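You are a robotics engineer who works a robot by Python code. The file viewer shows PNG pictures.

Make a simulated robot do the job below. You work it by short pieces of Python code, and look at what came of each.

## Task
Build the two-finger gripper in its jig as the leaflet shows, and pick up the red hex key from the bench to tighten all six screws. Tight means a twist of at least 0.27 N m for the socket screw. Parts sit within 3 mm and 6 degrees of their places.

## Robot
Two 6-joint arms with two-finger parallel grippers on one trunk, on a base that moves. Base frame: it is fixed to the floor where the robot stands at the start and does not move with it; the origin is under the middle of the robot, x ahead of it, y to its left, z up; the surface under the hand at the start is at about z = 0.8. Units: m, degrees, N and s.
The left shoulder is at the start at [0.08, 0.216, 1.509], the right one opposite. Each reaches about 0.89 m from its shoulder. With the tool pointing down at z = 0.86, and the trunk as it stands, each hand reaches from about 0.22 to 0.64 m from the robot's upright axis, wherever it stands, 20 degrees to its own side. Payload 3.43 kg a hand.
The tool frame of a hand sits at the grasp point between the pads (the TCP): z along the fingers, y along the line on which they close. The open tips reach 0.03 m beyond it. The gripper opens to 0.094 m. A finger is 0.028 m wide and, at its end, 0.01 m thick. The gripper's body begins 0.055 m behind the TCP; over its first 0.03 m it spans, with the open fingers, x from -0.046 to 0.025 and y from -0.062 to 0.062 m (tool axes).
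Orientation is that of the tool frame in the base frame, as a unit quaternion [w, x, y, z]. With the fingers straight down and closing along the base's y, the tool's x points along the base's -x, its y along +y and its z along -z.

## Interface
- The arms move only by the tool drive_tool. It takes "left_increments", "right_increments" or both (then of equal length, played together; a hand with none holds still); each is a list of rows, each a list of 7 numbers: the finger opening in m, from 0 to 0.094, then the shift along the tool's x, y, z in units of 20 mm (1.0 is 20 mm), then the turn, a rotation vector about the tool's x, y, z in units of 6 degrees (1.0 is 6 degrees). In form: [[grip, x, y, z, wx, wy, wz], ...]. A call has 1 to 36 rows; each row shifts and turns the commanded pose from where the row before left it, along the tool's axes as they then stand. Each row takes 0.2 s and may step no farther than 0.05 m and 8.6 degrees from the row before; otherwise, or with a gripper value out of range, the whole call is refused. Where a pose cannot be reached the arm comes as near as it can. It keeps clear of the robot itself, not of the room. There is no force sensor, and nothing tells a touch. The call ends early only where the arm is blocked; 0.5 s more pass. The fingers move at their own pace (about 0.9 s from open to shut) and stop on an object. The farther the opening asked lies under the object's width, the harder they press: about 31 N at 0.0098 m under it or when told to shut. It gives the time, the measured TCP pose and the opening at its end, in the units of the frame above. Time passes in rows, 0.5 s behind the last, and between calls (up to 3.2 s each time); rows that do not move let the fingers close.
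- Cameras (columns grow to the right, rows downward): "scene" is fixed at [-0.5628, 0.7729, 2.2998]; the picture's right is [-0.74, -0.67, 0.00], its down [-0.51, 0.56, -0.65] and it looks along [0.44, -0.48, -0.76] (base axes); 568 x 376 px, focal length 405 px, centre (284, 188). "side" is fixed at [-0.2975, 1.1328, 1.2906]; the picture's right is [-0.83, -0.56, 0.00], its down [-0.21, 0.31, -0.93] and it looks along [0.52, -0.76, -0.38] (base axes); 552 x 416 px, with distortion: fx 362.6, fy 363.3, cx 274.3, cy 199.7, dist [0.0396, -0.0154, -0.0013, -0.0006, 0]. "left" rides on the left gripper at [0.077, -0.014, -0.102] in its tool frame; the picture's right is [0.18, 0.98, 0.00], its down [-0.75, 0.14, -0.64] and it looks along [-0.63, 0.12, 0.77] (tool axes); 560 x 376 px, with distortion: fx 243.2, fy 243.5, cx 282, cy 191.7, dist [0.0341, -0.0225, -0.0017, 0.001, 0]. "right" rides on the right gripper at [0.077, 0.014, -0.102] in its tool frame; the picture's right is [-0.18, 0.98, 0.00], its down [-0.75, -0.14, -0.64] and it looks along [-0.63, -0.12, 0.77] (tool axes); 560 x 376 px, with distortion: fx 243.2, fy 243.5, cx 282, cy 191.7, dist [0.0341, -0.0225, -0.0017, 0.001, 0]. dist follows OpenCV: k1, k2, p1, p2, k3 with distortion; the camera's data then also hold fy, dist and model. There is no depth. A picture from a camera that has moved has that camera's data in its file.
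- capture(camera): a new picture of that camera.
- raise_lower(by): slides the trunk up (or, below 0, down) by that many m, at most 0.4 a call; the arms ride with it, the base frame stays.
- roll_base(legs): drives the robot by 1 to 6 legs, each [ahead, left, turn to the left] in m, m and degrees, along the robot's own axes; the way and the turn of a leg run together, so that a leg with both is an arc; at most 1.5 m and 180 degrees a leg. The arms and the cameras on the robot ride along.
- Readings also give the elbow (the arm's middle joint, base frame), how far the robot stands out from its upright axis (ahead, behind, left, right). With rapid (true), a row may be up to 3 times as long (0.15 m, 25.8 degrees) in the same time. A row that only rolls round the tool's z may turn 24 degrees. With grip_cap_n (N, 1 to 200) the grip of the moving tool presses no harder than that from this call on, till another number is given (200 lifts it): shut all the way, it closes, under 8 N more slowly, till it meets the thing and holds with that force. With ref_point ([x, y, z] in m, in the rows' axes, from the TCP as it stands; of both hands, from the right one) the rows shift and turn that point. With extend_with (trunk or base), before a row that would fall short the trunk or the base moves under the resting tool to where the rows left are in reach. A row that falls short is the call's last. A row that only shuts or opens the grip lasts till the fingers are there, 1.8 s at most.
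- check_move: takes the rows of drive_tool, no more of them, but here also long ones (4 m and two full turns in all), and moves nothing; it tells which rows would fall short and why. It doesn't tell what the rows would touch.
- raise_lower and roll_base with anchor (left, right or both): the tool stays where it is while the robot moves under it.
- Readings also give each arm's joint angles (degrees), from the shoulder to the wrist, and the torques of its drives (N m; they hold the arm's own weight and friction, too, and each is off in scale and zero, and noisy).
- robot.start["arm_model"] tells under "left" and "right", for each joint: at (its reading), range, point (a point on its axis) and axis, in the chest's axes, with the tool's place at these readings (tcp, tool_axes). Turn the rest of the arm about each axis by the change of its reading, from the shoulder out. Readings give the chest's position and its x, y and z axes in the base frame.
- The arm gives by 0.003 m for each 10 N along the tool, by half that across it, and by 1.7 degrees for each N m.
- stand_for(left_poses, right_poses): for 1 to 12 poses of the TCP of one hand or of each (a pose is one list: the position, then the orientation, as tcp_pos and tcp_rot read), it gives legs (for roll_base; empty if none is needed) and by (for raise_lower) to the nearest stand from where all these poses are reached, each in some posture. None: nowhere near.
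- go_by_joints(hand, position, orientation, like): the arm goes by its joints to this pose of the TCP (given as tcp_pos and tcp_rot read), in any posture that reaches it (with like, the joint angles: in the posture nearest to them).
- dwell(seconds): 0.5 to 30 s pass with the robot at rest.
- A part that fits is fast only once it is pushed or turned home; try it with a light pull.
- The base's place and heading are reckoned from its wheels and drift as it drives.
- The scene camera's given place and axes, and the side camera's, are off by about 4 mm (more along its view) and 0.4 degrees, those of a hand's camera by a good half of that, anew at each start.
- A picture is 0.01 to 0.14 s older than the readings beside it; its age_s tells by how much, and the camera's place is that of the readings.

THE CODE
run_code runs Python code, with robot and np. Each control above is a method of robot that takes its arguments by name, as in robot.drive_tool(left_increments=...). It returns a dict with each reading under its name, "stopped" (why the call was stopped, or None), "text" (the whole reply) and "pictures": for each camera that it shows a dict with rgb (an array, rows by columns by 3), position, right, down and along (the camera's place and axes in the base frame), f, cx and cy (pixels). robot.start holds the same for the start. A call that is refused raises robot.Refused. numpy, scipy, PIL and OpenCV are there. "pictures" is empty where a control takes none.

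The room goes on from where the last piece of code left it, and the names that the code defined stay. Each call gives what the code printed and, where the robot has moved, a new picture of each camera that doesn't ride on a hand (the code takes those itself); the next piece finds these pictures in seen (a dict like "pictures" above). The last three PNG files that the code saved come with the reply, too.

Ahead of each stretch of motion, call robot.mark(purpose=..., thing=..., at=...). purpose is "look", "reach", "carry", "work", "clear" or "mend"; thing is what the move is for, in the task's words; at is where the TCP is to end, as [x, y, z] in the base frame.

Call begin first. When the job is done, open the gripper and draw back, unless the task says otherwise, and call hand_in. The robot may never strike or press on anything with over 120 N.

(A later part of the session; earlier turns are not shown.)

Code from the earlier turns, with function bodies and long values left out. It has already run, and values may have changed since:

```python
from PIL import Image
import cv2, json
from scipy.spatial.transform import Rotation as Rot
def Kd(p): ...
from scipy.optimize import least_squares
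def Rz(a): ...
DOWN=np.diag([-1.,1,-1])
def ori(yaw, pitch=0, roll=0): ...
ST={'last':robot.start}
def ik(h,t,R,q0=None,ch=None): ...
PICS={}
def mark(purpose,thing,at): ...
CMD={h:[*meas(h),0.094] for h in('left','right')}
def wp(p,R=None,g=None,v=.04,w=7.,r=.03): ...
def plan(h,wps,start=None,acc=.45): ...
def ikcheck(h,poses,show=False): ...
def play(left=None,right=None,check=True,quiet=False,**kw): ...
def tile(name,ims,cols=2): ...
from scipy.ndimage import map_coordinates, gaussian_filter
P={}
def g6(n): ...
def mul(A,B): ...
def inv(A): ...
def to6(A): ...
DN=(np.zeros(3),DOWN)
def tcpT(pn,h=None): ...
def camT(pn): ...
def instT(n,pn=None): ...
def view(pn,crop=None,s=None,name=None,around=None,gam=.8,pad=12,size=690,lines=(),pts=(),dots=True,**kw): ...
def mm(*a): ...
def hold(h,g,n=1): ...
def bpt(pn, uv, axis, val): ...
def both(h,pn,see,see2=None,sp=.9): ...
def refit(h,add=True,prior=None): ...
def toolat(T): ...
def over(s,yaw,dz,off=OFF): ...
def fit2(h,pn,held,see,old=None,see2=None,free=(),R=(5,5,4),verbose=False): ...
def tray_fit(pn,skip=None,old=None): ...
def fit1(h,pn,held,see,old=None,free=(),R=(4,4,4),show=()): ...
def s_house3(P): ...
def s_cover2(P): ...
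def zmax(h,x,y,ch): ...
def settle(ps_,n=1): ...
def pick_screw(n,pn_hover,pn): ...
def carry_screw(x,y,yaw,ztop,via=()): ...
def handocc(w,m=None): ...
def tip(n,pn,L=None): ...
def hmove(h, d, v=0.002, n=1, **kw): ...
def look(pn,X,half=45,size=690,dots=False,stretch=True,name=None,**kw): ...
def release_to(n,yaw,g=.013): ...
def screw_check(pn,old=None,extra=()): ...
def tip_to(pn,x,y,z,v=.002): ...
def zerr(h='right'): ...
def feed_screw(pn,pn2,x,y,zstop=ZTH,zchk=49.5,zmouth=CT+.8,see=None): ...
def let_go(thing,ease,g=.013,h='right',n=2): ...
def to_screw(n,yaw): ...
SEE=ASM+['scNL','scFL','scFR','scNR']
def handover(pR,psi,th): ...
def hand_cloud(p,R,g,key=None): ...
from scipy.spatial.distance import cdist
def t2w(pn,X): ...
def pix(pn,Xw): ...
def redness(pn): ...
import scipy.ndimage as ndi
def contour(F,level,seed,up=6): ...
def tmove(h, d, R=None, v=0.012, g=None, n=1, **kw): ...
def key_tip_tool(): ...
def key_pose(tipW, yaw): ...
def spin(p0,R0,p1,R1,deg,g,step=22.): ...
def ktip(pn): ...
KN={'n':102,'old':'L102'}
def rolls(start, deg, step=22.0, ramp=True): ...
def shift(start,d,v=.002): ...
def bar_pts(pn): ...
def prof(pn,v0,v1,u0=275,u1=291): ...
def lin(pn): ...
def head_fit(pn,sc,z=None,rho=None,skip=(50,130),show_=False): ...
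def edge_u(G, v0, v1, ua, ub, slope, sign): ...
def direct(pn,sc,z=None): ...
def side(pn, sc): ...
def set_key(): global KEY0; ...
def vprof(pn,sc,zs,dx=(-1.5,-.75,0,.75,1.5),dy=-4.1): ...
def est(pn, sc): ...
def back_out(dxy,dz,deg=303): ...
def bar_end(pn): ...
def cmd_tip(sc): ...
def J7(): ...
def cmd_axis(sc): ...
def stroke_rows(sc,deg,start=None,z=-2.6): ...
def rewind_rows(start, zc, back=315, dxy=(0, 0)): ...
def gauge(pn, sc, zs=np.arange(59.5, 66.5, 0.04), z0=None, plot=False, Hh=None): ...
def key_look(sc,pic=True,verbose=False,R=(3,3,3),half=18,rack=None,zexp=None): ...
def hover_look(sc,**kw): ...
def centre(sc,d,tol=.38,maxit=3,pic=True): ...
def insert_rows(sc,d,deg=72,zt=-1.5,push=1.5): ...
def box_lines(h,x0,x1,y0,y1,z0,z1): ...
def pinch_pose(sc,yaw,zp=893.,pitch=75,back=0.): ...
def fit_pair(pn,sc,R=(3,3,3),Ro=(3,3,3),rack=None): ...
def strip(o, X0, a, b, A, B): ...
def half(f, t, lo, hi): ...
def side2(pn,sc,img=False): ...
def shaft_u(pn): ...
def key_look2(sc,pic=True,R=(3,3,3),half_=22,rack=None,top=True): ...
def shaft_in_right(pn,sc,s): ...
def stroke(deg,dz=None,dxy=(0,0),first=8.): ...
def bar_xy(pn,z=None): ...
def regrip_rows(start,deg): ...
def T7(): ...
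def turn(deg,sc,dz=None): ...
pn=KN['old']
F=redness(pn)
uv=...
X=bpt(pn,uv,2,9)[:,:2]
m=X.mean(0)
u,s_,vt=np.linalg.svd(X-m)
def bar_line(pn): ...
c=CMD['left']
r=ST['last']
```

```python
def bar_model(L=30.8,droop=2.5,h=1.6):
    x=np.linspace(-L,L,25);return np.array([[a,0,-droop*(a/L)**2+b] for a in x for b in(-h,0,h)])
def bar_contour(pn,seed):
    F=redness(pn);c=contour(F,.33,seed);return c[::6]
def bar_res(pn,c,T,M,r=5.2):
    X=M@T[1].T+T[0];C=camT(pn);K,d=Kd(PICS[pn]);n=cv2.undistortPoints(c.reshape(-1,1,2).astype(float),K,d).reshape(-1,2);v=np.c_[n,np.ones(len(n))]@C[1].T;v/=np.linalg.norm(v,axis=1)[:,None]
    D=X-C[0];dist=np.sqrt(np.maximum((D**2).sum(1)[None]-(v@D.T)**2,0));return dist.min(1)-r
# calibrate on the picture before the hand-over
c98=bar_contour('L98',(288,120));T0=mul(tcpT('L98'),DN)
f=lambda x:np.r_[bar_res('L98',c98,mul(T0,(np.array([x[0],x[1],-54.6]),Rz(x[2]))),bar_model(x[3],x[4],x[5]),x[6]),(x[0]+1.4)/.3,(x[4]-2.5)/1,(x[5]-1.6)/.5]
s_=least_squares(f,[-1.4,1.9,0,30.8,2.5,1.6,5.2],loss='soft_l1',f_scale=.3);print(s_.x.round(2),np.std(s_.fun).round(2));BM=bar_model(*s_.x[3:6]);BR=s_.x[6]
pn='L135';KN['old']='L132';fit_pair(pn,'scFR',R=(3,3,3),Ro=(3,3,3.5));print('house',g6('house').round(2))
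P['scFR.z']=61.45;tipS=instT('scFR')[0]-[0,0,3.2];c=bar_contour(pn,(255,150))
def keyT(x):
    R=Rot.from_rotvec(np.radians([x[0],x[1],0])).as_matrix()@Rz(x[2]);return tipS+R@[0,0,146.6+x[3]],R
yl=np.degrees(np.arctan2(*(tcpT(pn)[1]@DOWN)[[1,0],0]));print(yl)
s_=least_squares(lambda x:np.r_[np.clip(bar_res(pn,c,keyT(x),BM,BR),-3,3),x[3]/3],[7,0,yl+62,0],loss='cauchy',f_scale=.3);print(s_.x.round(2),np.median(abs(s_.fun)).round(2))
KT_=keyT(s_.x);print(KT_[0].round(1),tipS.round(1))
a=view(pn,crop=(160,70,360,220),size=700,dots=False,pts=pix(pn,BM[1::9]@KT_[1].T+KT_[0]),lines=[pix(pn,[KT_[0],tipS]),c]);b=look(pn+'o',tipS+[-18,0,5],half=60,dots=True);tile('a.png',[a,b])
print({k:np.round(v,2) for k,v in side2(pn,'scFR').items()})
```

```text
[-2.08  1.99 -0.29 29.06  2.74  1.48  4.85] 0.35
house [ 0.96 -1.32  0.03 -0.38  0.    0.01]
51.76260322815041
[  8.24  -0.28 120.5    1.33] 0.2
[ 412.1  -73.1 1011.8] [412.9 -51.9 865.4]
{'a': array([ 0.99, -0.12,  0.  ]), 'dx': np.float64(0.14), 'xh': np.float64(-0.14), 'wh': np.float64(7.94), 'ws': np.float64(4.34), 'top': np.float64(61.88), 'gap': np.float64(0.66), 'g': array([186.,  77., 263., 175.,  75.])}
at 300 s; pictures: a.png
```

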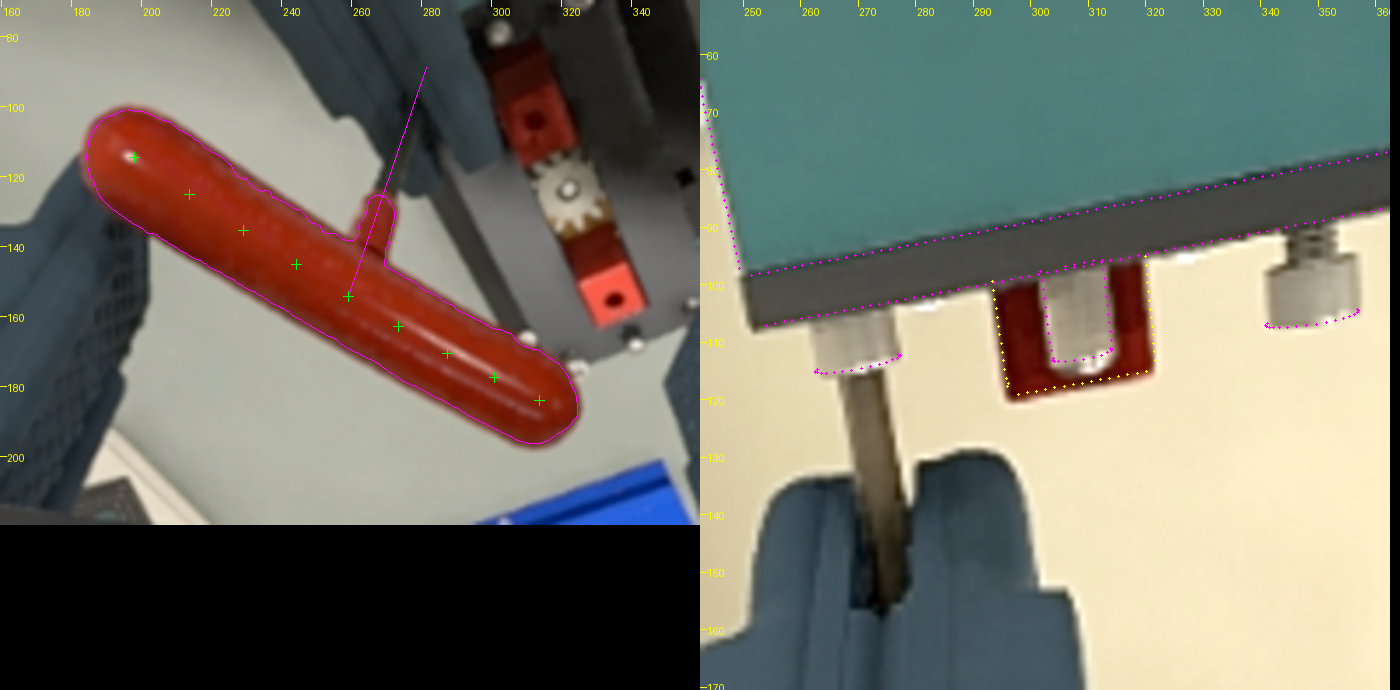

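```python
def key_fit(pn,sc,x0,seed=None,depth=3.2):
    tipS=instT(sc)[0]-[0,0,depth]
    def keyT(x):
        R=Rot.from_rotvec(np.radians([x[0],x[1],0])).as_matrix()@Rz(x[2]);return tipS+R@[0,0,146.6+x[3]],R
    if seed is None:
        F=redness(pn);T=keyT(x0);cand=pix(pn,np.array([[x,y,2] for x in(-18,-24,-10,18,24) for y in(0,2.5,-2.5,5,-5)])@T[1].T+T[0]);seed=[u for u in cand if u[1]<222 and F[int(u[1]),int(u[0])]>.45][0]
    c=bar_contour(pn,seed);c=c[c[:,1]<222]
    s_=least_squares(lambda x:np.r_[np.clip(bar_res(pn,c,keyT(x),BM,BR),-3,3),x[3]/3],x0,loss='cauchy',f_scale=.3);return s_.x,keyT(s_.x),np.median(abs(s_.fun))
def grip_pose(T,dyaw=0,zb=7.4): return toolat((T[0]-T[1]@[0,0,zb],T[1]@Rz(dyaw)))
p,R=grip_pose(KT_,-2.);e=(tcpT('L135')[0]-PICS['L135']['cmd'][0]*1e3);print(e.round(2));p=p-e/1e3
mark('mend','red hex key',p)
a=plan('left',[wp(p,R,v=.006,w=7.5)]);a=[[q[0],q[1],.094 if i<len(a)-3 else .045] for i,q in enumerate(a)]
play(left=settle(a))
both('left','L136',SEE,sp=1.3);KN['n']=136;fit_pair('L136','scFR',Ro=(3,3,3.5))
x,KT_,res=key_fit('L136','scFR',[8.2,-.3,120.5,1.]);print(x.round(2),res.round(2),'bar in hand',to6(mul(inv(mul(tcpT('L136'),DN)),KT_)).round(2))
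tile('a.png',[view(k,crop=(130,0,430,240),size=700,dots=True) for k in('L136','L136o')])
```

```text
[-0.05  1.01 -2.77]
left t 303.0 at [ 0.4122 -0.0728  1.0053] err mm [-0.   0.3 -2. ] cam err [ 0.5  0.2 -3.2] rot [ 0.05 -0.22 -0.12] grip 0.0445
[  8.38   0.28 119.71  -0.63] 0.21 bar in hand [-0.92 -1.23  5.15  1.25 -0.49  0.63]
at 303 s; pictures: scene, side, a.png
```

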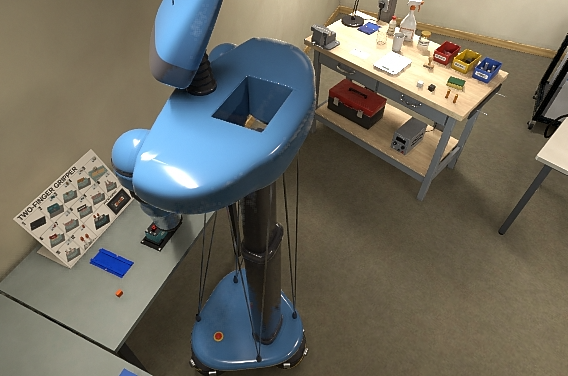

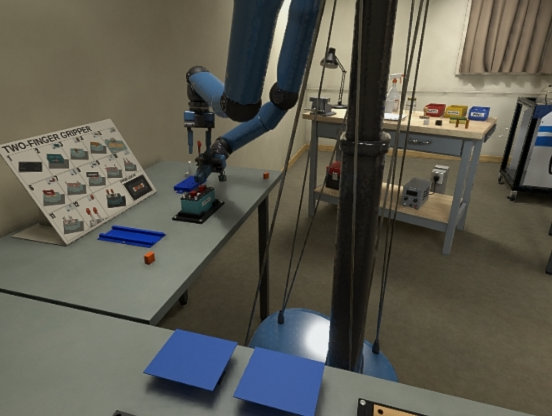

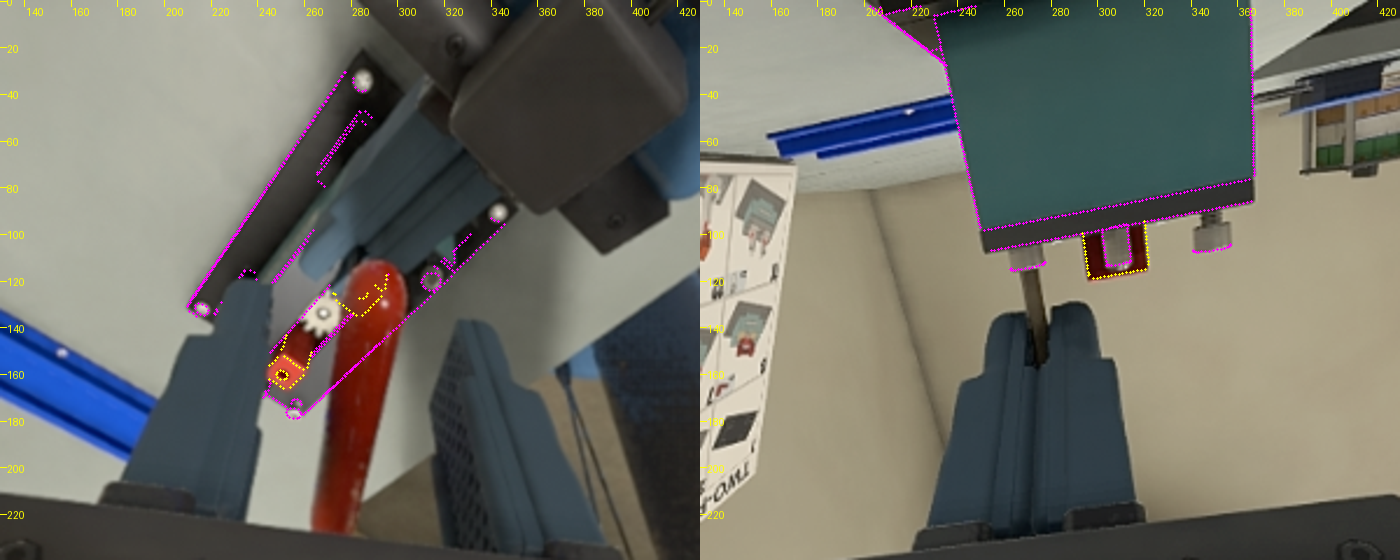

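```python
c=CMD['left'];p=c[0]+c[1]@DOWN@mm(-.8,-1.1,-1.8)
play(left=plan('left',[wp(p,g=.03,v=.0012)])+[[p,c[1],0]],quiet=True);print(T7(),ST['last']['left_gripper_width'])
c=CMD['left'];e=(tcpT('L136')[0]-PICS['L136']['cmd'][0]*1e3)
tipc=(instT('scFR')[0]-[0,0,3.2]-e)/1e3;zt=c[1][:,2];Q=Rot.align_vectors([[0,0,-1.]],[zt])[0].as_rotvec()
a=[]
for f in np.array([.06,.2,.4,.6,.8,.94,1,1]):
    M=Rot.from_rotvec(Q*f).as_matrix();a.append([tipc+M@(c[0]-tipc),M@c[1],0])
play(left=hold('left',0,2)+a,right=hold('right',.03,1),quiet=True)
KN['old']='L136';s=key_look2('scFR',top=False);print(ST['last']['left_joint torques'])
pn=KN['old'];x,KT_,res=key_fit(pn,'scFR',[0,0,120,0]);print(x.round(2),res.round(2),'bar in hand',to6(mul(inv(mul(tcpT(pn),DN)),KT_)).round(2))
tile('b.png',[view(k,crop=(130,0,430,240),size=700,dots=True) for k in(pn,pn+'o')])
```

```text
-0.22 0.0157
L137 direct [ 1.   -2.65 -2.43] side {'dx': 0.17, 'xh': -0.22, 'wh': 8.03, 'ws': 4.56, 'top': 61.74, 'gap': 0.81} tip-cmd [-0.4  -0.07 -1.63] cmdtip [ 1.17 -2.05 -0.8 ] J7 157.8 T [12.84  6.63 -0.04] w 0.0156 0.03
[-0.16, 12.84, -0.14, 6.63, 0.09, -0.03, -0.04]
[  1.01   0.16 120.42   0.14] 0.31 bar in hand [ 0.48  1.43  6.75  1.81 -0.77 -0.41]
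at 307 s; pictures: scene, side, a.png, b.png
```

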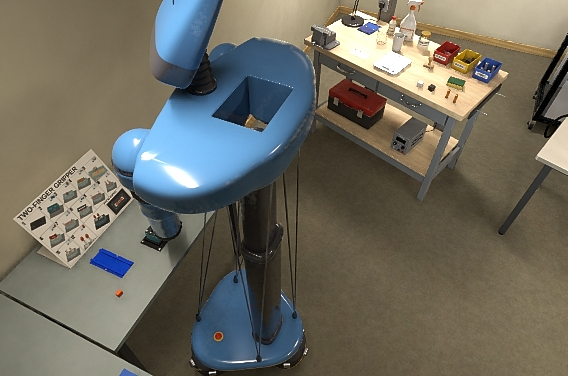

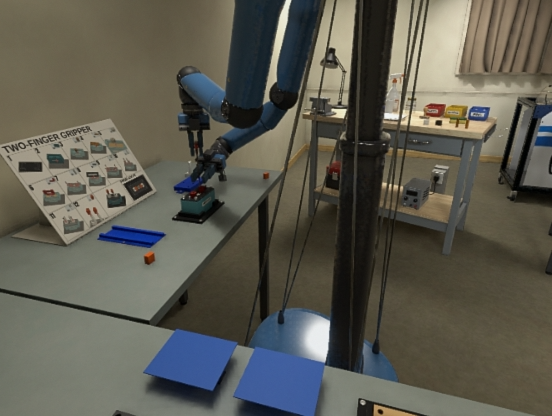

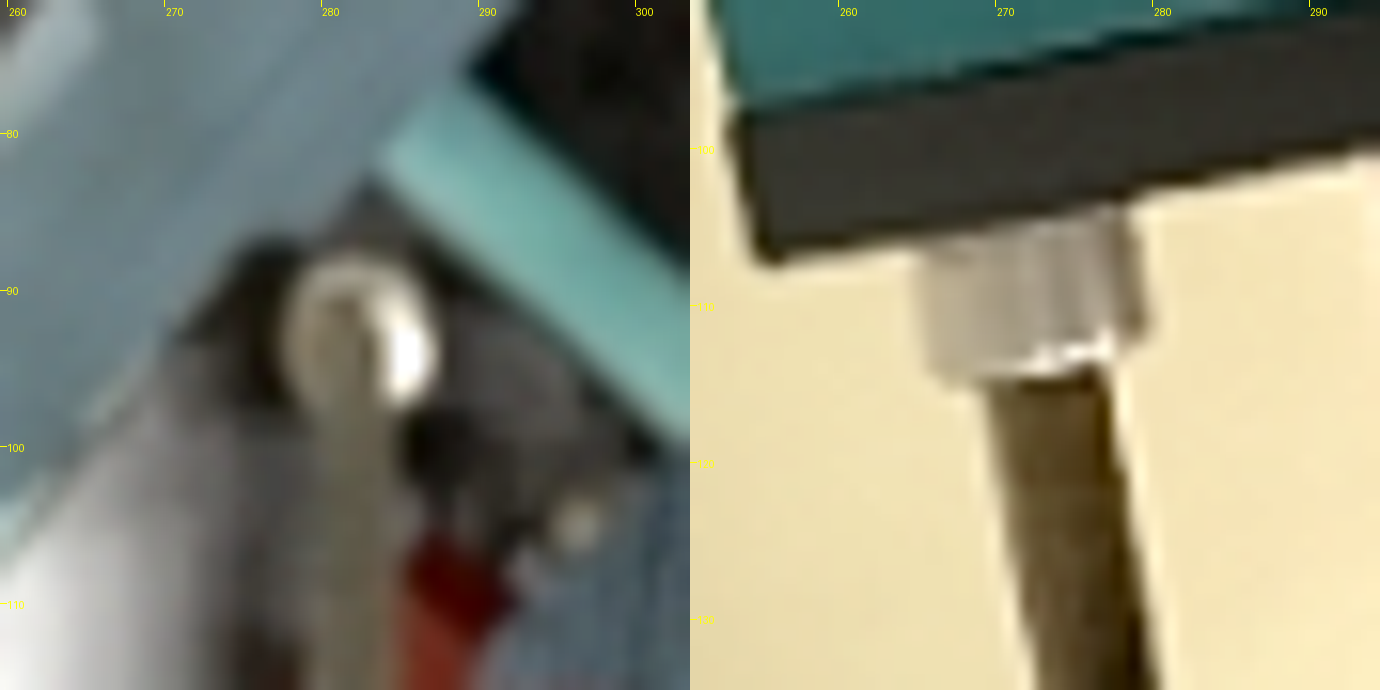

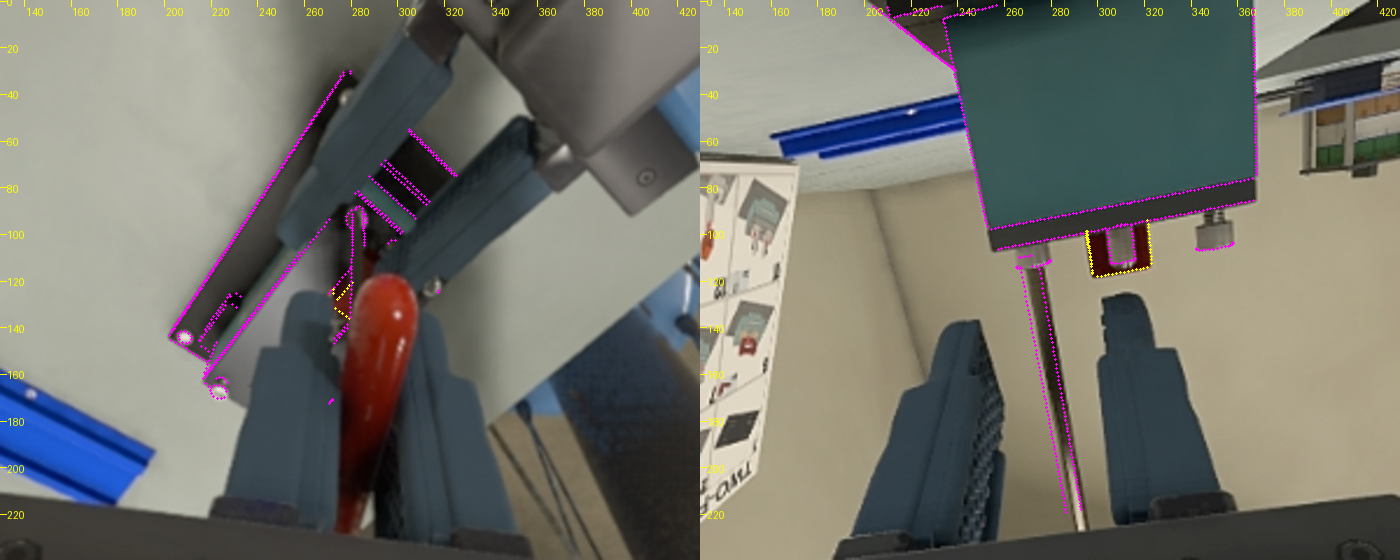

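```python
mark('work','screw',CMD['left'][0])
def about_tip(c,deg,e,dz=0.):
    # turn clockwise about the vertical through the point e (upright tool xy, mm)
    E=c[1]@DOWN@mm(e[0],e[1],0);M=Rz(-deg);return [c[0]+E-M@E+mm(0,0,dz),M@c[1],c[2]]
c=CMD['left'];play(left=[about_tip(c,7,(1.5,.3))],quiet=True,grip_cap_n=14);r=ST['last'];print(r['left_joint torques'],r['left_gripper_width'],J7())
both('left','L138',SEE,sp=1.3);KN['n']=138;fit_pair('L138','scFR')
x,KT_,res=key_fit('L138','scFR',[0,0,120,0]);print(x.round(2),res.round(2),'bar in hand',to6(mul(inv(mul(tcpT('L138'),DN)),KT_)).round(2),g6('house').round(2))
tile('a.png',[view(k,crop=(130,0,430,240),size=700,dots=False) for k in('L138','L138o')])
```

```text
[-0.92, 12.13, -0.07, 7.24, 0.01, 0.25, -0.31] 0.0174 151.5
[  0.75   0.36 117.31   1.02] 0.32 bar in hand [ 0.53  1.33  7.5   5.03 -0.77 -0.18] [ 0.36 -0.19 -0.02 -1.1   0.    0.  ]
at 308 s; pictures: scene, side, a.png
```

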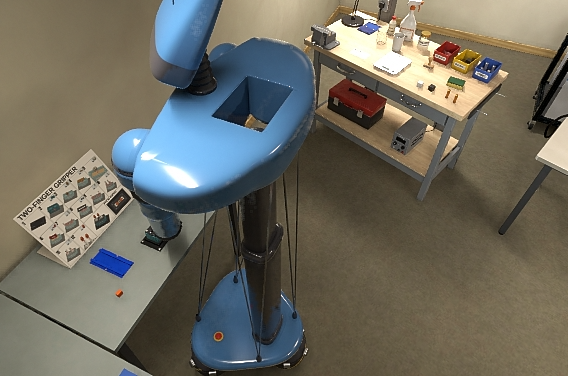

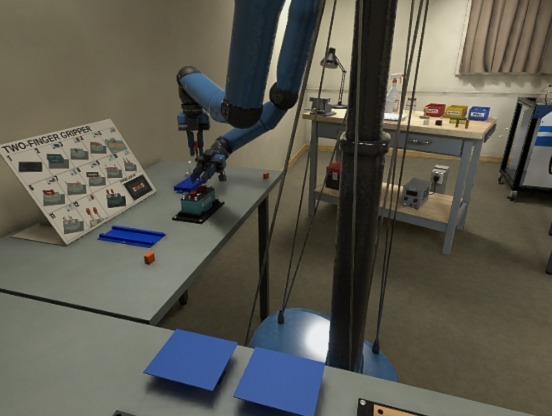

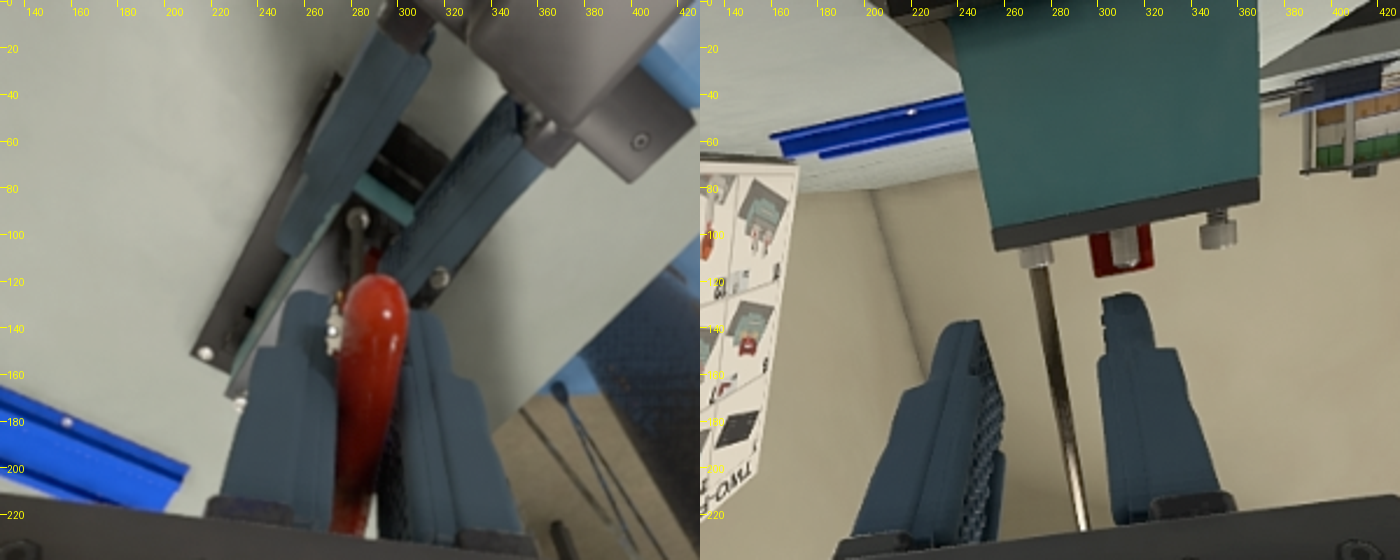

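```python
c=CMD['left'];play(left=[about_tip(c,2,(1.5,.3))],quiet=True,grip_cap_n=24);r=ST['last'];print(r['left_joint torques'],r['left_gripper_width'],J7())
both('left','L139',SEE,sp=1.3);KN['n']=139;fit_pair('L139','scFR')
x,KT_,res=key_fit('L139','scFR',[0,0,118,0]);print(x.round(2),res.round(2),'bar in hand',to6(mul(inv(mul(tcpT('L139'),DN)),KT_)).round(2),g6('house').round(2))
print({k:np.round(v,2) for k,v in side2('L139','scFR').items()})
```

```text
[-0.68, 12.55, -0.37, 7.11, 0.04, 0.15, -0.46] 0.0174 149.9
[  1.02   0.5  116.74   1.99] 0.3 bar in hand [-0.    1.01  8.92  6.04 -1.02 -0.16] [ 0.41 -0.07 -0.02 -1.13  0.    0.  ]
{'a': array([ 0.99, -0.1 ,  0.  ]), 'dx': np.float64(0.15), 'xh': np.float64(-0.13), 'wh': np.float64(7.92), 'ws': np.float64(4.47), 'top': np.float64(61.48), 'gap': np.float64(0.92), 'g': array([162.,  71., 224., 220.,  99.])}
at 309 s; pictures: scene, side
```

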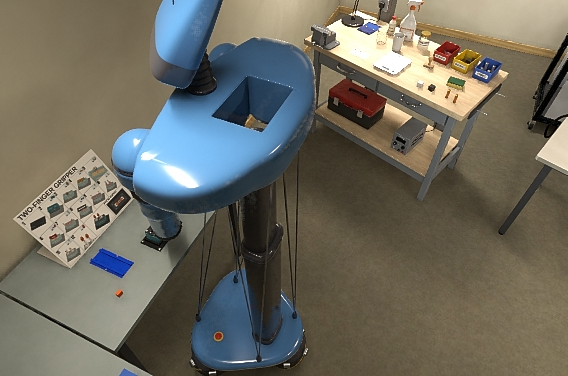

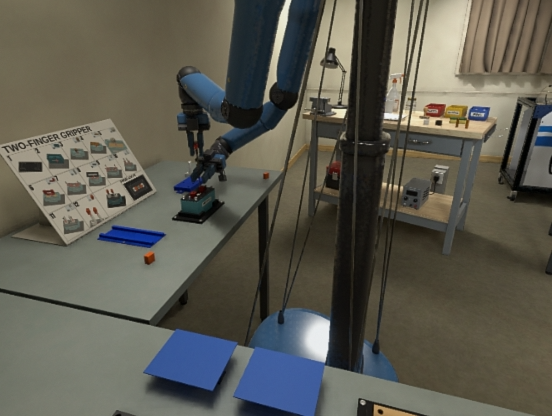

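```python
def e_now(pn,sc):
    # the tip's place in the left hand while it sits in the socket
    T=mul(tcpT(pn),DN);cc=head_fit(pn,sc)[0]-[0,0,3.];return T[1].T@(cc-T[0])
e=e_now('L137','scFR');print(e.round(2),e_now('L139','scFR').round(2))
c=CMD['left'];c1=about_tip(c,-7,(1.5,.3));c2=[c1[0]+c1[1]@DOWN@mm(2.6,0,0),c1[1],0]
play(left=[c1,c1,[(c1[0]+c2[0])/2,c1[1],0],c2],quiet=True,grip_cap_n=5);print(ST['last']['left_joint torques'],ST['last']['left_gripper_width'])
both('left','L140',SEE,sp=1.3);KN['n']=140;fit_pair('L140','scFR');print(e_now('L140','scFR').round(2),(tcpT('L140')[0]-PICS['L140']['cmd'][0]*1e3).round(2))
x,KT_,res=key_fit('L140','scFR',[0,0,118,0]);print(x.round(2),res.round(2),'bar in hand',to6(mul(inv(mul(tcpT('L140'),DN)),KT_)).round(2),g6('house').round(2))
tile('a.png',[look('L140',instT('scFR')[0],half=40),look('L140o',instT('scFR')[0],half=40)])
```

```text
[   3.11    0.38 -139.76] [   3.21    1.01 -139.45]
[-0.34, 11.33, -0.12, 6.71, -0.25, -0.4, -0.12] 0.0164
[   2.43    1.78 -139.81] [ 0.67 -0.76 -1.57]
[ -0.    -0.09 119.2   -0.61] 0.27 bar in hand [ 1.58  1.85  5.98  2.59 -0.08 -0.18] [ 0.01 -0.22 -0.04 -0.71  0.    0.  ]
at 310 s; pictures: scene, side, a.png
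```

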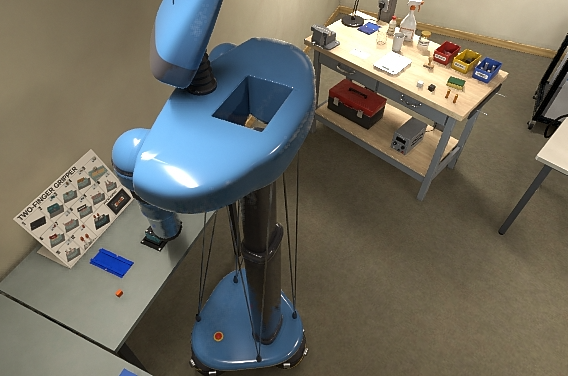

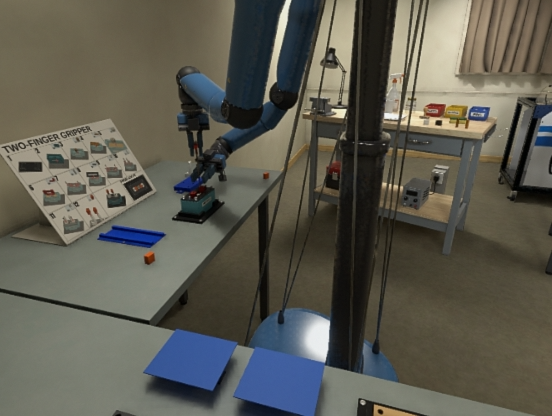

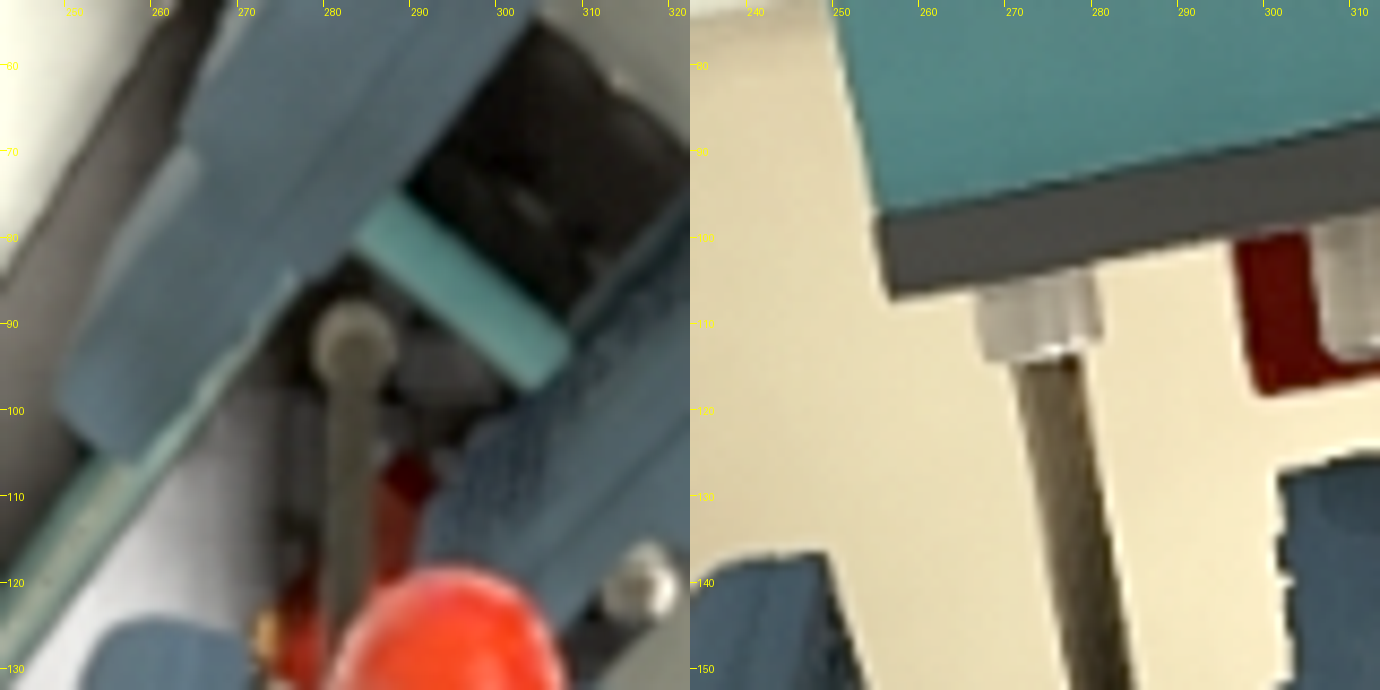

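```python
TIPT=np.array([2.8,1.3,-139.7]);TOP={'scFR':61.55}
def tip_pose(tipW,yaw):
    R=Rz(yaw);return mm(np.array(tipW,float)-R@TIPT),R@DOWN
def yaw_for(tipW,j7):
    p,R=tip_pose(tipW,0);q=ik('left',p,R,[-30,10,0,100,0,-105,30])[0];return j7-q[6]
def lcorr():
    pn=KN['old'];return (tcpT(pn)[0]-PICS[pn]['cmd'][0]*1e3)
def transfer(sc,ryaw,j7=10,zp=893.,ztravel=888.,run=True,hov=4.5,rg=.036,pitch=75):
    tipW=instT(sc)[0]+[0,0,hov];yaw=yaw_for(tipW,j7);p,R=tip_pose(tipW-[0,0,-1.3],yaw);c=CMD['left']
    zt=(ztravel-TIPT[2])/1e3;y0=np.degrees(np.arctan2(*(c[1]@DOWN)[[1,0],0]));y0=J7()+(yaw-j7);ym=(y0+yaw)/2
    d=(p-c[0])*[1,1,0];d/=np.linalg.norm(d)
    b=plan('left',[wp(c[0]+mm(0,0,7),v=.003,r=0),wp([c[0][0],c[0][1],zt],v=.012,r=.005),wp([*(c[0][:2]+p[:2])/2,zt+.002],ori(ym),w=8.2,r=0),wp([p[0],p[1],zt],R,w=8.2,r=.005),wp(p,v=.004)]);b=settle(b)
    pp,Rp=pinch_pose(sc,ryaw,zp,pitch);c=CMD['right'];bk=lambda p,R:p-R[:,2]*.03+mm(0,0,4)
    a=plan('right',[wp(bk(c[0],c[1]),g=rg,v=.015,r=.012),wp(bk(pp,Rp),Rp,v=.025,r=.012),wp(pp,v=.008)]);k=max(0,len(b)-len(a)-1);a=a[:3]+[a[2]]*0+a[3:];a=hold('right',rg,k)+settle(a)
    keyL=[[x,0,-8] for x in(-36,-18,18,36)]+[[0,0,z] for z in range(0,139,10)]
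    print(len(b),len(a),[int(cdist(hand_cloud2(*a[min(i,len(a)-1)]),hand_cloud(*b[min(i,len(b)-1)],keyL)).min()) for i in range(max(len(a),len(b)))],ikcheck('left',b),ikcheck('right',a))
    if run:
        mark('carry','red hex key',p);play(left=b,right=a,quiet=True,grip_cap_n=200);refit('left');refit('right');KN['obs_same']=False
    return b,a
def hand_cloud2(p,R,g):
    X=[[x,s*(g*500+y),z] for x in(-14,0,14) for s in(-1,1) for y in(0,12) for z in(30,15,0,-25,-50)]
    X+=[[x,y,z] for x in(-25,25) for y in(-62,-30,0,30,62) for z in(-55,-85,-120)]+[[-46,y,z] for y in(-22,0,22) for z in(-64,-85,-105)]
    return np.array(X,float)@R.T+p*1e3
for n in('scNL','scFL','scNR'):P[n+'.z']=64.85
b,a=transfer('scNL',65,run=False)
print([ (q[0]*1e3).round().tolist() for q in a]);print([(q[0]*1e3+q[1]@DOWN@TIPT).round().tolist() for q in b])
```

```text
25 25 [18, 18, 18, 18, 16, 12, 12, 15, 20, 27, 34, 41, 54, 73, 70, 54, 39, 27, 22, 19, 17, 15, 16, 16, 16] 4.7331332656537556e-11 7.349553159076381e-12
[[413.0, -71.0, 903.0], [413.0, -71.0, 903.0], [413.0, -71.0, 903.0], [413.0, -71.0, 903.0], [413.0, -71.0, 903.0], [413.0, -71.0, 903.0], [413.0, -71.0, 903.0], [413.0, -71.0, 903.0], [413.0, -71.0, 903.0], [413.0, -71.0, 903.0], [413.0, -71.0, 903.0], [413.0, -71.0, 903.0], [413.0, -79.0, 906.0], [413.0, -93.0, 911.0], [404.0, -85.0, 914.0], [392.0, -64.0, 914.0], [380.0, -43.0, 914.0], [368.0, -22.0, 915.0], [356.0, -1.0, 915.0], [352.0, 12.0, 913.0], [354.0, 19.0, 911.0], [356.0, 25.0, 908.0], [360.0, 32.0, 905.0], [362.0, 37.0, 903.0], [362.0, 37.0, 903.0]]
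[[411.0, -49.0, 870.0], [411.0, -49.0, 873.0], [411.0, -49.0, 878.0], [410.0, -48.0, 887.0], [409.0, -43.0, 888.0], [406.0, -36.0, 888.0], [404.0, -29.0, 889.0], [401.0, -22.0, 889.0], [399.0, -15.0, 889.0], [396.0, -8.0, 889.0], [394.0, -2.0, 890.0], [391.0, 5.0, 890.0], [389.0, 11.0, 890.0], [387.0, 17.0, 890.0], [385.0, 22.0, 889.0], [383.0, 28.0, 889.0], [380.0, 34.0, 889.0], [378.0, 39.0, 889.0], [376.0, 45.0, 888.0], [374.0, 50.0, 888.0], [372.0, 54.0, 888.0], [371.0, 56.0, 885.0], [371.0, 56.0, 881.0], [371.0, 56.0, 878.0], [371.0, 56.0, 878.0]]
at 310 s; pictures: none, as the robot has not moved
```

```python
def stretch(a,start,N):
    A=[start]+a;t=np.linspace(0,len(a),N+1)[1:];out=[]
    for x in t:
        i=min(int(x),len(a)-1);f=x-i;p=A[i][0]*(1-f)+A[i+1][0]*f;R=A[i][1]@Rot.from_rotvec(Rot.from_matrix(A[i][1].T@A[i+1][1]).as_rotvec()*f).as_matrix();out.append([p,R,A[i+1][2]])
    return out
def transfer(sc,ryaw,j7=10,zp=893.,ztravel=888.,run=True,hov=4.5,rg=.036,pitch=75,via=()):
    tipW=instT(sc)[0]+[0,0,hov];yaw=yaw_for(tipW,j7);p,R=tip_pose(tipW+[0,0,1.3],yaw);c=CMD['left']
    zt=(ztravel-TIPT[2])/1e3;y0=np.degrees(np.arctan2(*(c[1]@DOWN)[[1,0],0]));y0+=360*np.round((J7()+(yaw-j7)-y0)/360);ym=(y0+yaw)/2
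    b=plan('left',[wp(c[0]+mm(0,0,7),v=.003,r=0),wp([c[0][0],c[0][1],zt],v=.012,r=.005),wp([*(c[0][:2]+p[:2])/2,zt+.002],ori(ym),w=8.2,r=0,v=.015),wp([p[0],p[1],zt],R,w=8.2,r=.005,v=.015),wp(p,v=.004)]);b=settle(b)
    pp,Rp=pinch_pose(sc,ryaw,zp,pitch);c=CMD['right'];bk=lambda p,R:p-R[:,2]*.03+mm(0,0,4)
    a=plan('right',[wp(bk(c[0],c[1]),g=rg,v=.015,r=.012),*via,wp(bk(pp,Rp),Rp,v=.025,r=.012),wp(pp,v=.008)]);N=max(len(a),len(b)-2);a=settle(hold('right',rg,2)+stretch(a,c,N))
    keyL=[[x,0,-8] for x in(-36,-18,18,36)]+[[0,0,z] for z in range(0,139,10)]
    D=[int(cdist(hand_cloud2(*a[min(i,len(a)-1)]),hand_cloud(*b[min(i,len(b)-1)],keyL)).min()) for i in range(max(len(a),len(b)))];print(len(b),len(a),D)
    assert min(D)>=9
    if run:
        mark('carry','red hex key',p);play(left=b,right=a,quiet=True,grip_cap_n=200);refit('left');refit('right');KN['obs_same']=False
    return b,a
transfer('scNL',65)
s=key_look2('scNL');pn=KN['old']
tile('b.png',[view(k,crop=(130,0,430,240),size=700,dots=True) for k in(pn,pn+'o')])
```

```text
25 26 [18, 18, 18, 17, 18, 24, 26, 26, 24, 22, 18, 14, 10, 6, 3, 3, 4, 6, 10, 15, 17, 16, 16, 16, 16, 16]
Traceback (most recent call last):
  File "code192", line 19, in <module>
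    transfer('scNL',65)
    ~~~~~~~~^^^^^^^^^^^
  File "code192", line 15, in transfer
    assert min(D)>=9
           ^^^^^^^^^
AssertionError
at 310 s; pictures: none, as the robot has not moved
```

```python
def stretch(a,start,N,pw=1.):
    A=[start]+a;t=np.linspace(0,1,N+1)[1:]**pw*len(a);out=[]
    for x in t:
        i=min(int(x),len(a)-1);f=x-i;p=A[i][0]*(1-f)+A[i+1][0]*f;R=A[i][1]@Rot.from_rotvec(Rot.from_matrix(A[i][1].T@A[i+1][1]).as_rotvec()*f).as_matrix();out.append([p,R,A[i+1][2]])
    return out
def transfer(sc,ryaw,j7=10,zp=893.,ztravel=888.,run=True,hov=4.5,rg=.036,pitch=75,via=(),lead=False):
    tipW=instT(sc)[0]+[0,0,hov];yaw=yaw_for(tipW,j7);p,R=tip_pose(tipW+[0,0,1.3],yaw);c=CMD['left']
    zt=(ztravel-TIPT[2])/1e3;y0=np.degrees(np.arctan2(*(c[1]@DOWN)[[1,0],0]));y0+=360*np.round((J7()+(yaw-j7)-y0)/360);ym=(y0+yaw)/2
    b0=plan('left',[wp(c[0]+mm(0,0,7),v=.003,r=0),wp([c[0][0],c[0][1],zt],v=.012,r=.005),wp([*(c[0][:2]+p[:2])/2,zt+.002],ori(ym),w=8.2,r=0,v=.018),wp([p[0],p[1],zt],R,w=8.2,r=.005,v=.018),wp(p,v=.004)]);b0=settle(b0)
    pp,Rp=pinch_pose(sc,ryaw,zp,pitch);c=CMD['right'];bk=lambda p,R:p-R[:,2]*.03+mm(0,0,4)
    a0=plan('right',[wp(bk(c[0],c[1]),g=rg,v=.015,r=.012),*via,wp(bk(pp,Rp),Rp,v=.025,r=.012),wp(pp,v=.008)])
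    keyL=[[x,0,-8] for x in(-36,-18,18,36)]+[[0,0,z] for z in range(0,139,10)];best=None
    for wl,wr,ex in[(0,2,0),(0,5,0),(0,8,0),(0,8,2),(0,10,3),(0,12,4),(0,0,-4),(2,0,-6),(4,0,-8),(6,0,-10)]:
        b=hold('left',0,wl)+b0;N=max(len(a0),len(b)-1-wr+ex);a=settle(hold('right',rg,wr)+stretch(a0,c,N))
        D=[int(cdist(hand_cloud2(*a[min(i,len(a)-1)]),hand_cloud(*b[min(i,len(b)-1)],keyL)).min()) for i in range(max(len(a),len(b)))]
        if best is None or min(D)>min(best[2]):best=(b,a,D)
        if min(D)>=12:break
    b,a,D=best;print(len(b),len(a),D);assert min(D)>=10
    if run:
        mark('carry','red hex key',p);play(left=b,right=a,quiet=True,grip_cap_n=200);refit('left');refit('right');KN['obs_same']=False
    return b,a
transfer('scNL',65)
s=key_look2('scNL');pn=KN['old']
tile('b.png',[view(k,crop=(130,0,430,240),size=700,dots=True) for k in(pn,pn+'o')])
```

```text
25 27 [18, 18, 18, 18, 16, 13, 12, 14, 24, 37, 52, 52, 48, 40, 33, 27, 23, 22, 20, 19, 18, 16, 15, 15, 16, 16, 16]
L141 direct [-1.26  0.58  4.46] side {'dx': -2.18, 'xh': -0.39, 'wh': 8.03, 'ws': 4.92, 'top': 64.74, 'gap': 4.48} tip-cmd [-0.74  0.67 -1.32] cmdtip [-0.16  0.53  5.78] J7 10.3 T [7.73 7.19 0.03] w 0.0156 0.036
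at 316 s; pictures: scene, side, a.png, b.png
```

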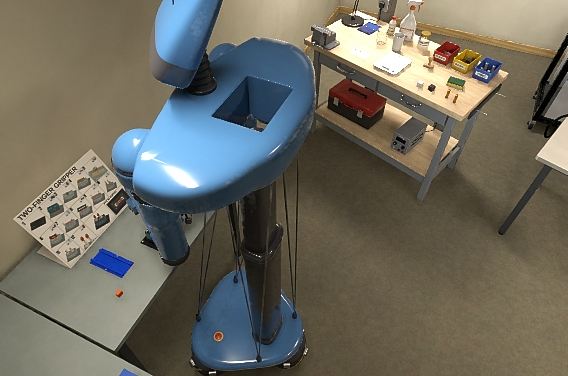

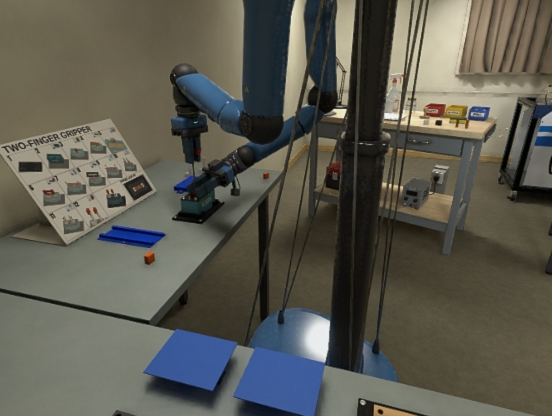

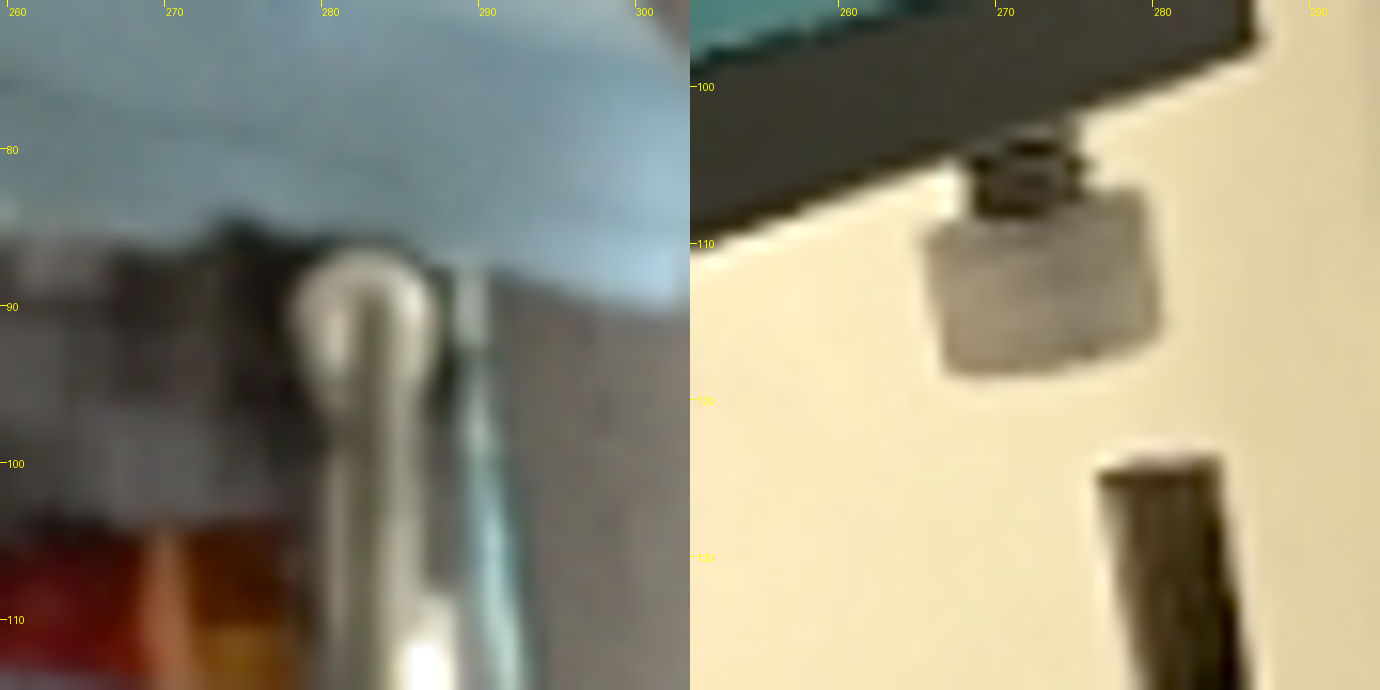

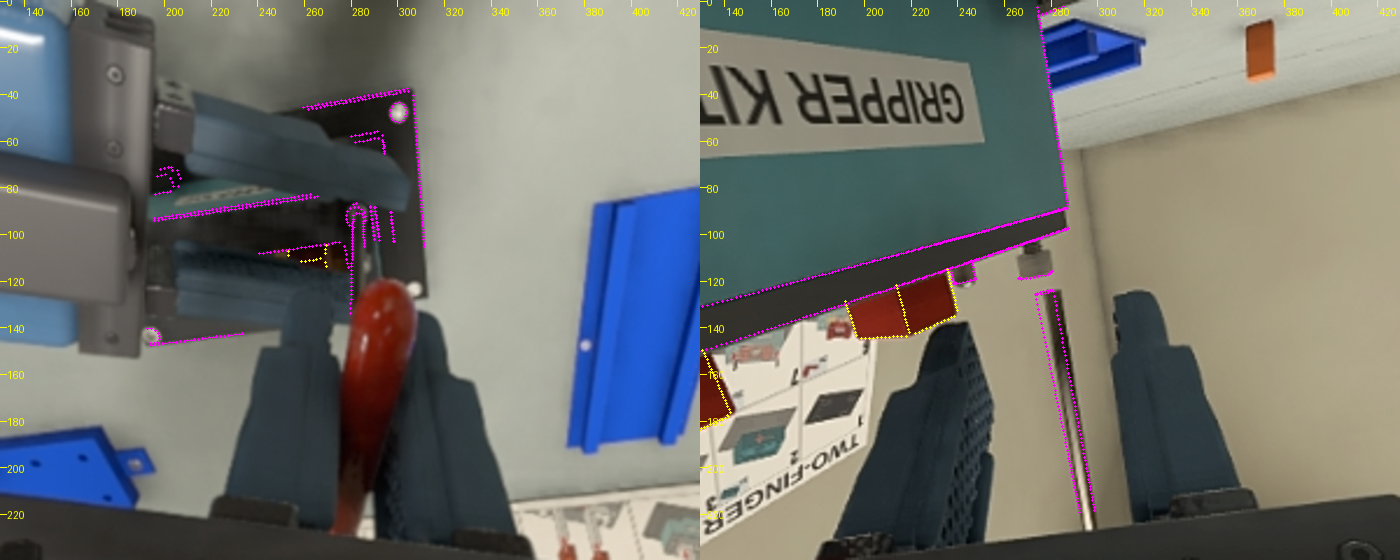

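```python
def pair(f,A,w,x0,rng):
    # centre of two edges a width w apart
    g=np.linalg.norm(np.gradient(gaussian_filter(f,(2,0)),axis=0),axis=1);X=np.arange(x0-rng,x0+rng,.025);best=(0,0,0)
    for ww in w:
        s=np.sqrt(np.interp(X-ww/2,A,g)*np.interp(X+ww/2,A,g));i=s.argmax()
        if s[i]>best[0]:best=(s[i],X[i],ww)
    return best[1],best[2],best[0]/(A[1]-A[0])
def side2(pn,sc,img=False):
    o=pn+'o';c=instT(sc)[0];v=(c-camT(o)[0])*[1,1,0];v/=np.linalg.norm(v);a=np.array([v[1],-v[0],0]);up=np.array([0,0,1.])
    A=np.arange(-10,10.01,.05);B=np.arange(-8,16.01,.05);S=strip(o,c,a,up,A,B);t=t2w(pn,TIPT)-c
    xh,wh,gh=pair(S[(B>-2.8)&(B<-.9)].mean(0),A,np.arange(7.8,8.5,.1),0,1.5)
    b0=max(t[2],0)+2.;xs,ws,gs=pair(S[(B>b0)&(B<b0+4.5)].mean(0),A,np.arange(3.8,4.8,.1),t@a,3.5)
    D=np.linalg.norm((c-camT(o)[0])[:2]);el=(c[2]-camT(o)[0][2])/D
    m=(abs(A-xh)<3.4)&(abs(A-xs)>2.6);zt,gt=half(S[:,m].mean(1),B,-1.3,1.5);zt-=abs(el)*2.9
    fk=S[:,abs(A-xs)<1.2].mean(1);bg=S[(B>b0)&(B<b0+3)][:,(abs(A-xs)>3.2)&(abs(A-xs)<4.5)].mean((0,1));dist=np.linalg.norm(fk-bg,axis=1);dk=dist[(B>b0)&(B<b0+3)].mean()
    i=np.where((dist<dk*.45)&(B>zt+.75)&(B<b0))[0];gap=B[i.max()]-zt if len(i) else np.nan
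    out=dict(a=a,dx=xs-xh,xh=xh,wh=wh,ws=ws,top=g6(sc)[2]+zt,gap=gap,g=np.round([gh,gh,gs,gs,gt]))
    if img:out['img']=Image.fromarray(np.clip(S[::-1],0,255).astype(np.uint8)).resize((580,690))
    return out
def top2(pn,sc,img=False):
    # along the left tool's y: the head's centre and the key's tip, both in the hand's frame
    T=mul(tcpT(pn),DN);A=np.arange(-9,9.01,.05);h=T[1].T@(instT(sc)[0]-T[0]);f=lambda S:np.maximum(S,0)**.5*16
    Sh=f(strip(pn,T[0]+T[1]@[h[0],0,h[2]-1],T[1][:,1],T[1][:,0],A,np.arange(-1.2,1.21,.2)));yh,wh,gh=pair(Sh.mean(0),A,np.arange(7.8,8.9,.1),h[1],1.8)
    zs=np.arange(26,52,1.);Ss=f(strip(pn,T[0]+T[1]@[TIPT[0],0,TIPT[2]],T[1][:,1],T[1][:,2],A,zs));ys,ws,gs=pair(Ss.mean(0),A,np.arange(3.9,4.7,.1),TIPT[1]*.75,1.8)
    ey=.3+(ys-.3)*146.6/(146.6-zs.mean());out=dict(yt=T[1][:,1],yh=yh,ey=ey,dy=ey-yh,w=(wh,ws),g=(round(gh),round(gs)))
    if img:out['img']=Image.fromarray(np.clip((np.vstack([Ss[::-1],Sh])/16)**2*1.8,0,255).astype(np.uint8)).resize((580,690))
    return out
def aim2(pn,sc,upd_e=True,show_=True):
    s=side2(pn,sc,True);t=top2(pn,sc,True);T=mul(tcpT(pn),DN)
    try:cc=head_fit(pn,sc)[0]
    except Exception:cc=instT(sc)[0]
    d0=(t2w(pn,TIPT)-cc);xt=T[1][:,0]
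    M=np.array([s['a'][:2]/.1,t['yt'][:2]/.2,xt[:2]/.7,t['yt'][:2]/.9]);y=np.array([s['dx']/.1,t['dy']/.2,d0@xt/.7,d0@t['yt']/.9]);d=np.linalg.lstsq(M,y,rcond=None)[0]
    z=s['gap'] if np.isfinite(s['gap']) else min(d0[2],.5)
    print('   aim',d.round(2),round(z,2),'| side',round(s['dx'],2),round(s['ws'],1),round(s['wh'],1),'top',round(s['top'],2),'| top view dy',round(t['dy'],2),'ey',round(t['ey'],2),np.round(t['w'],1),t['g'],'| prior',d0.round(2))
    if upd_e:
        TIPT[0]+=.7*((d-d0[:2])@xt[:2]);TIPT[1]=t['ey']
        if np.isfinite(s['gap']):TIPT[2]+=.4*(z-d0[2])
    if show_:tile('b.png',[s['img'],t['img']])
    return np.array([d[0],d[1],z])
d=aim2(pn,'scNL');print(TIPT)
```

```text
aim [-2.88  0.46] 4.15 | side -2.74 4.2 8.0 top 64.79 | top view dy -0.57 ey 0.64 [8.9 3.9] (61, 44) | prior [-1.26  0.58  4.46]
[   1.7561    0.639  -139.8257]
at 316 s; pictures: b.png
```

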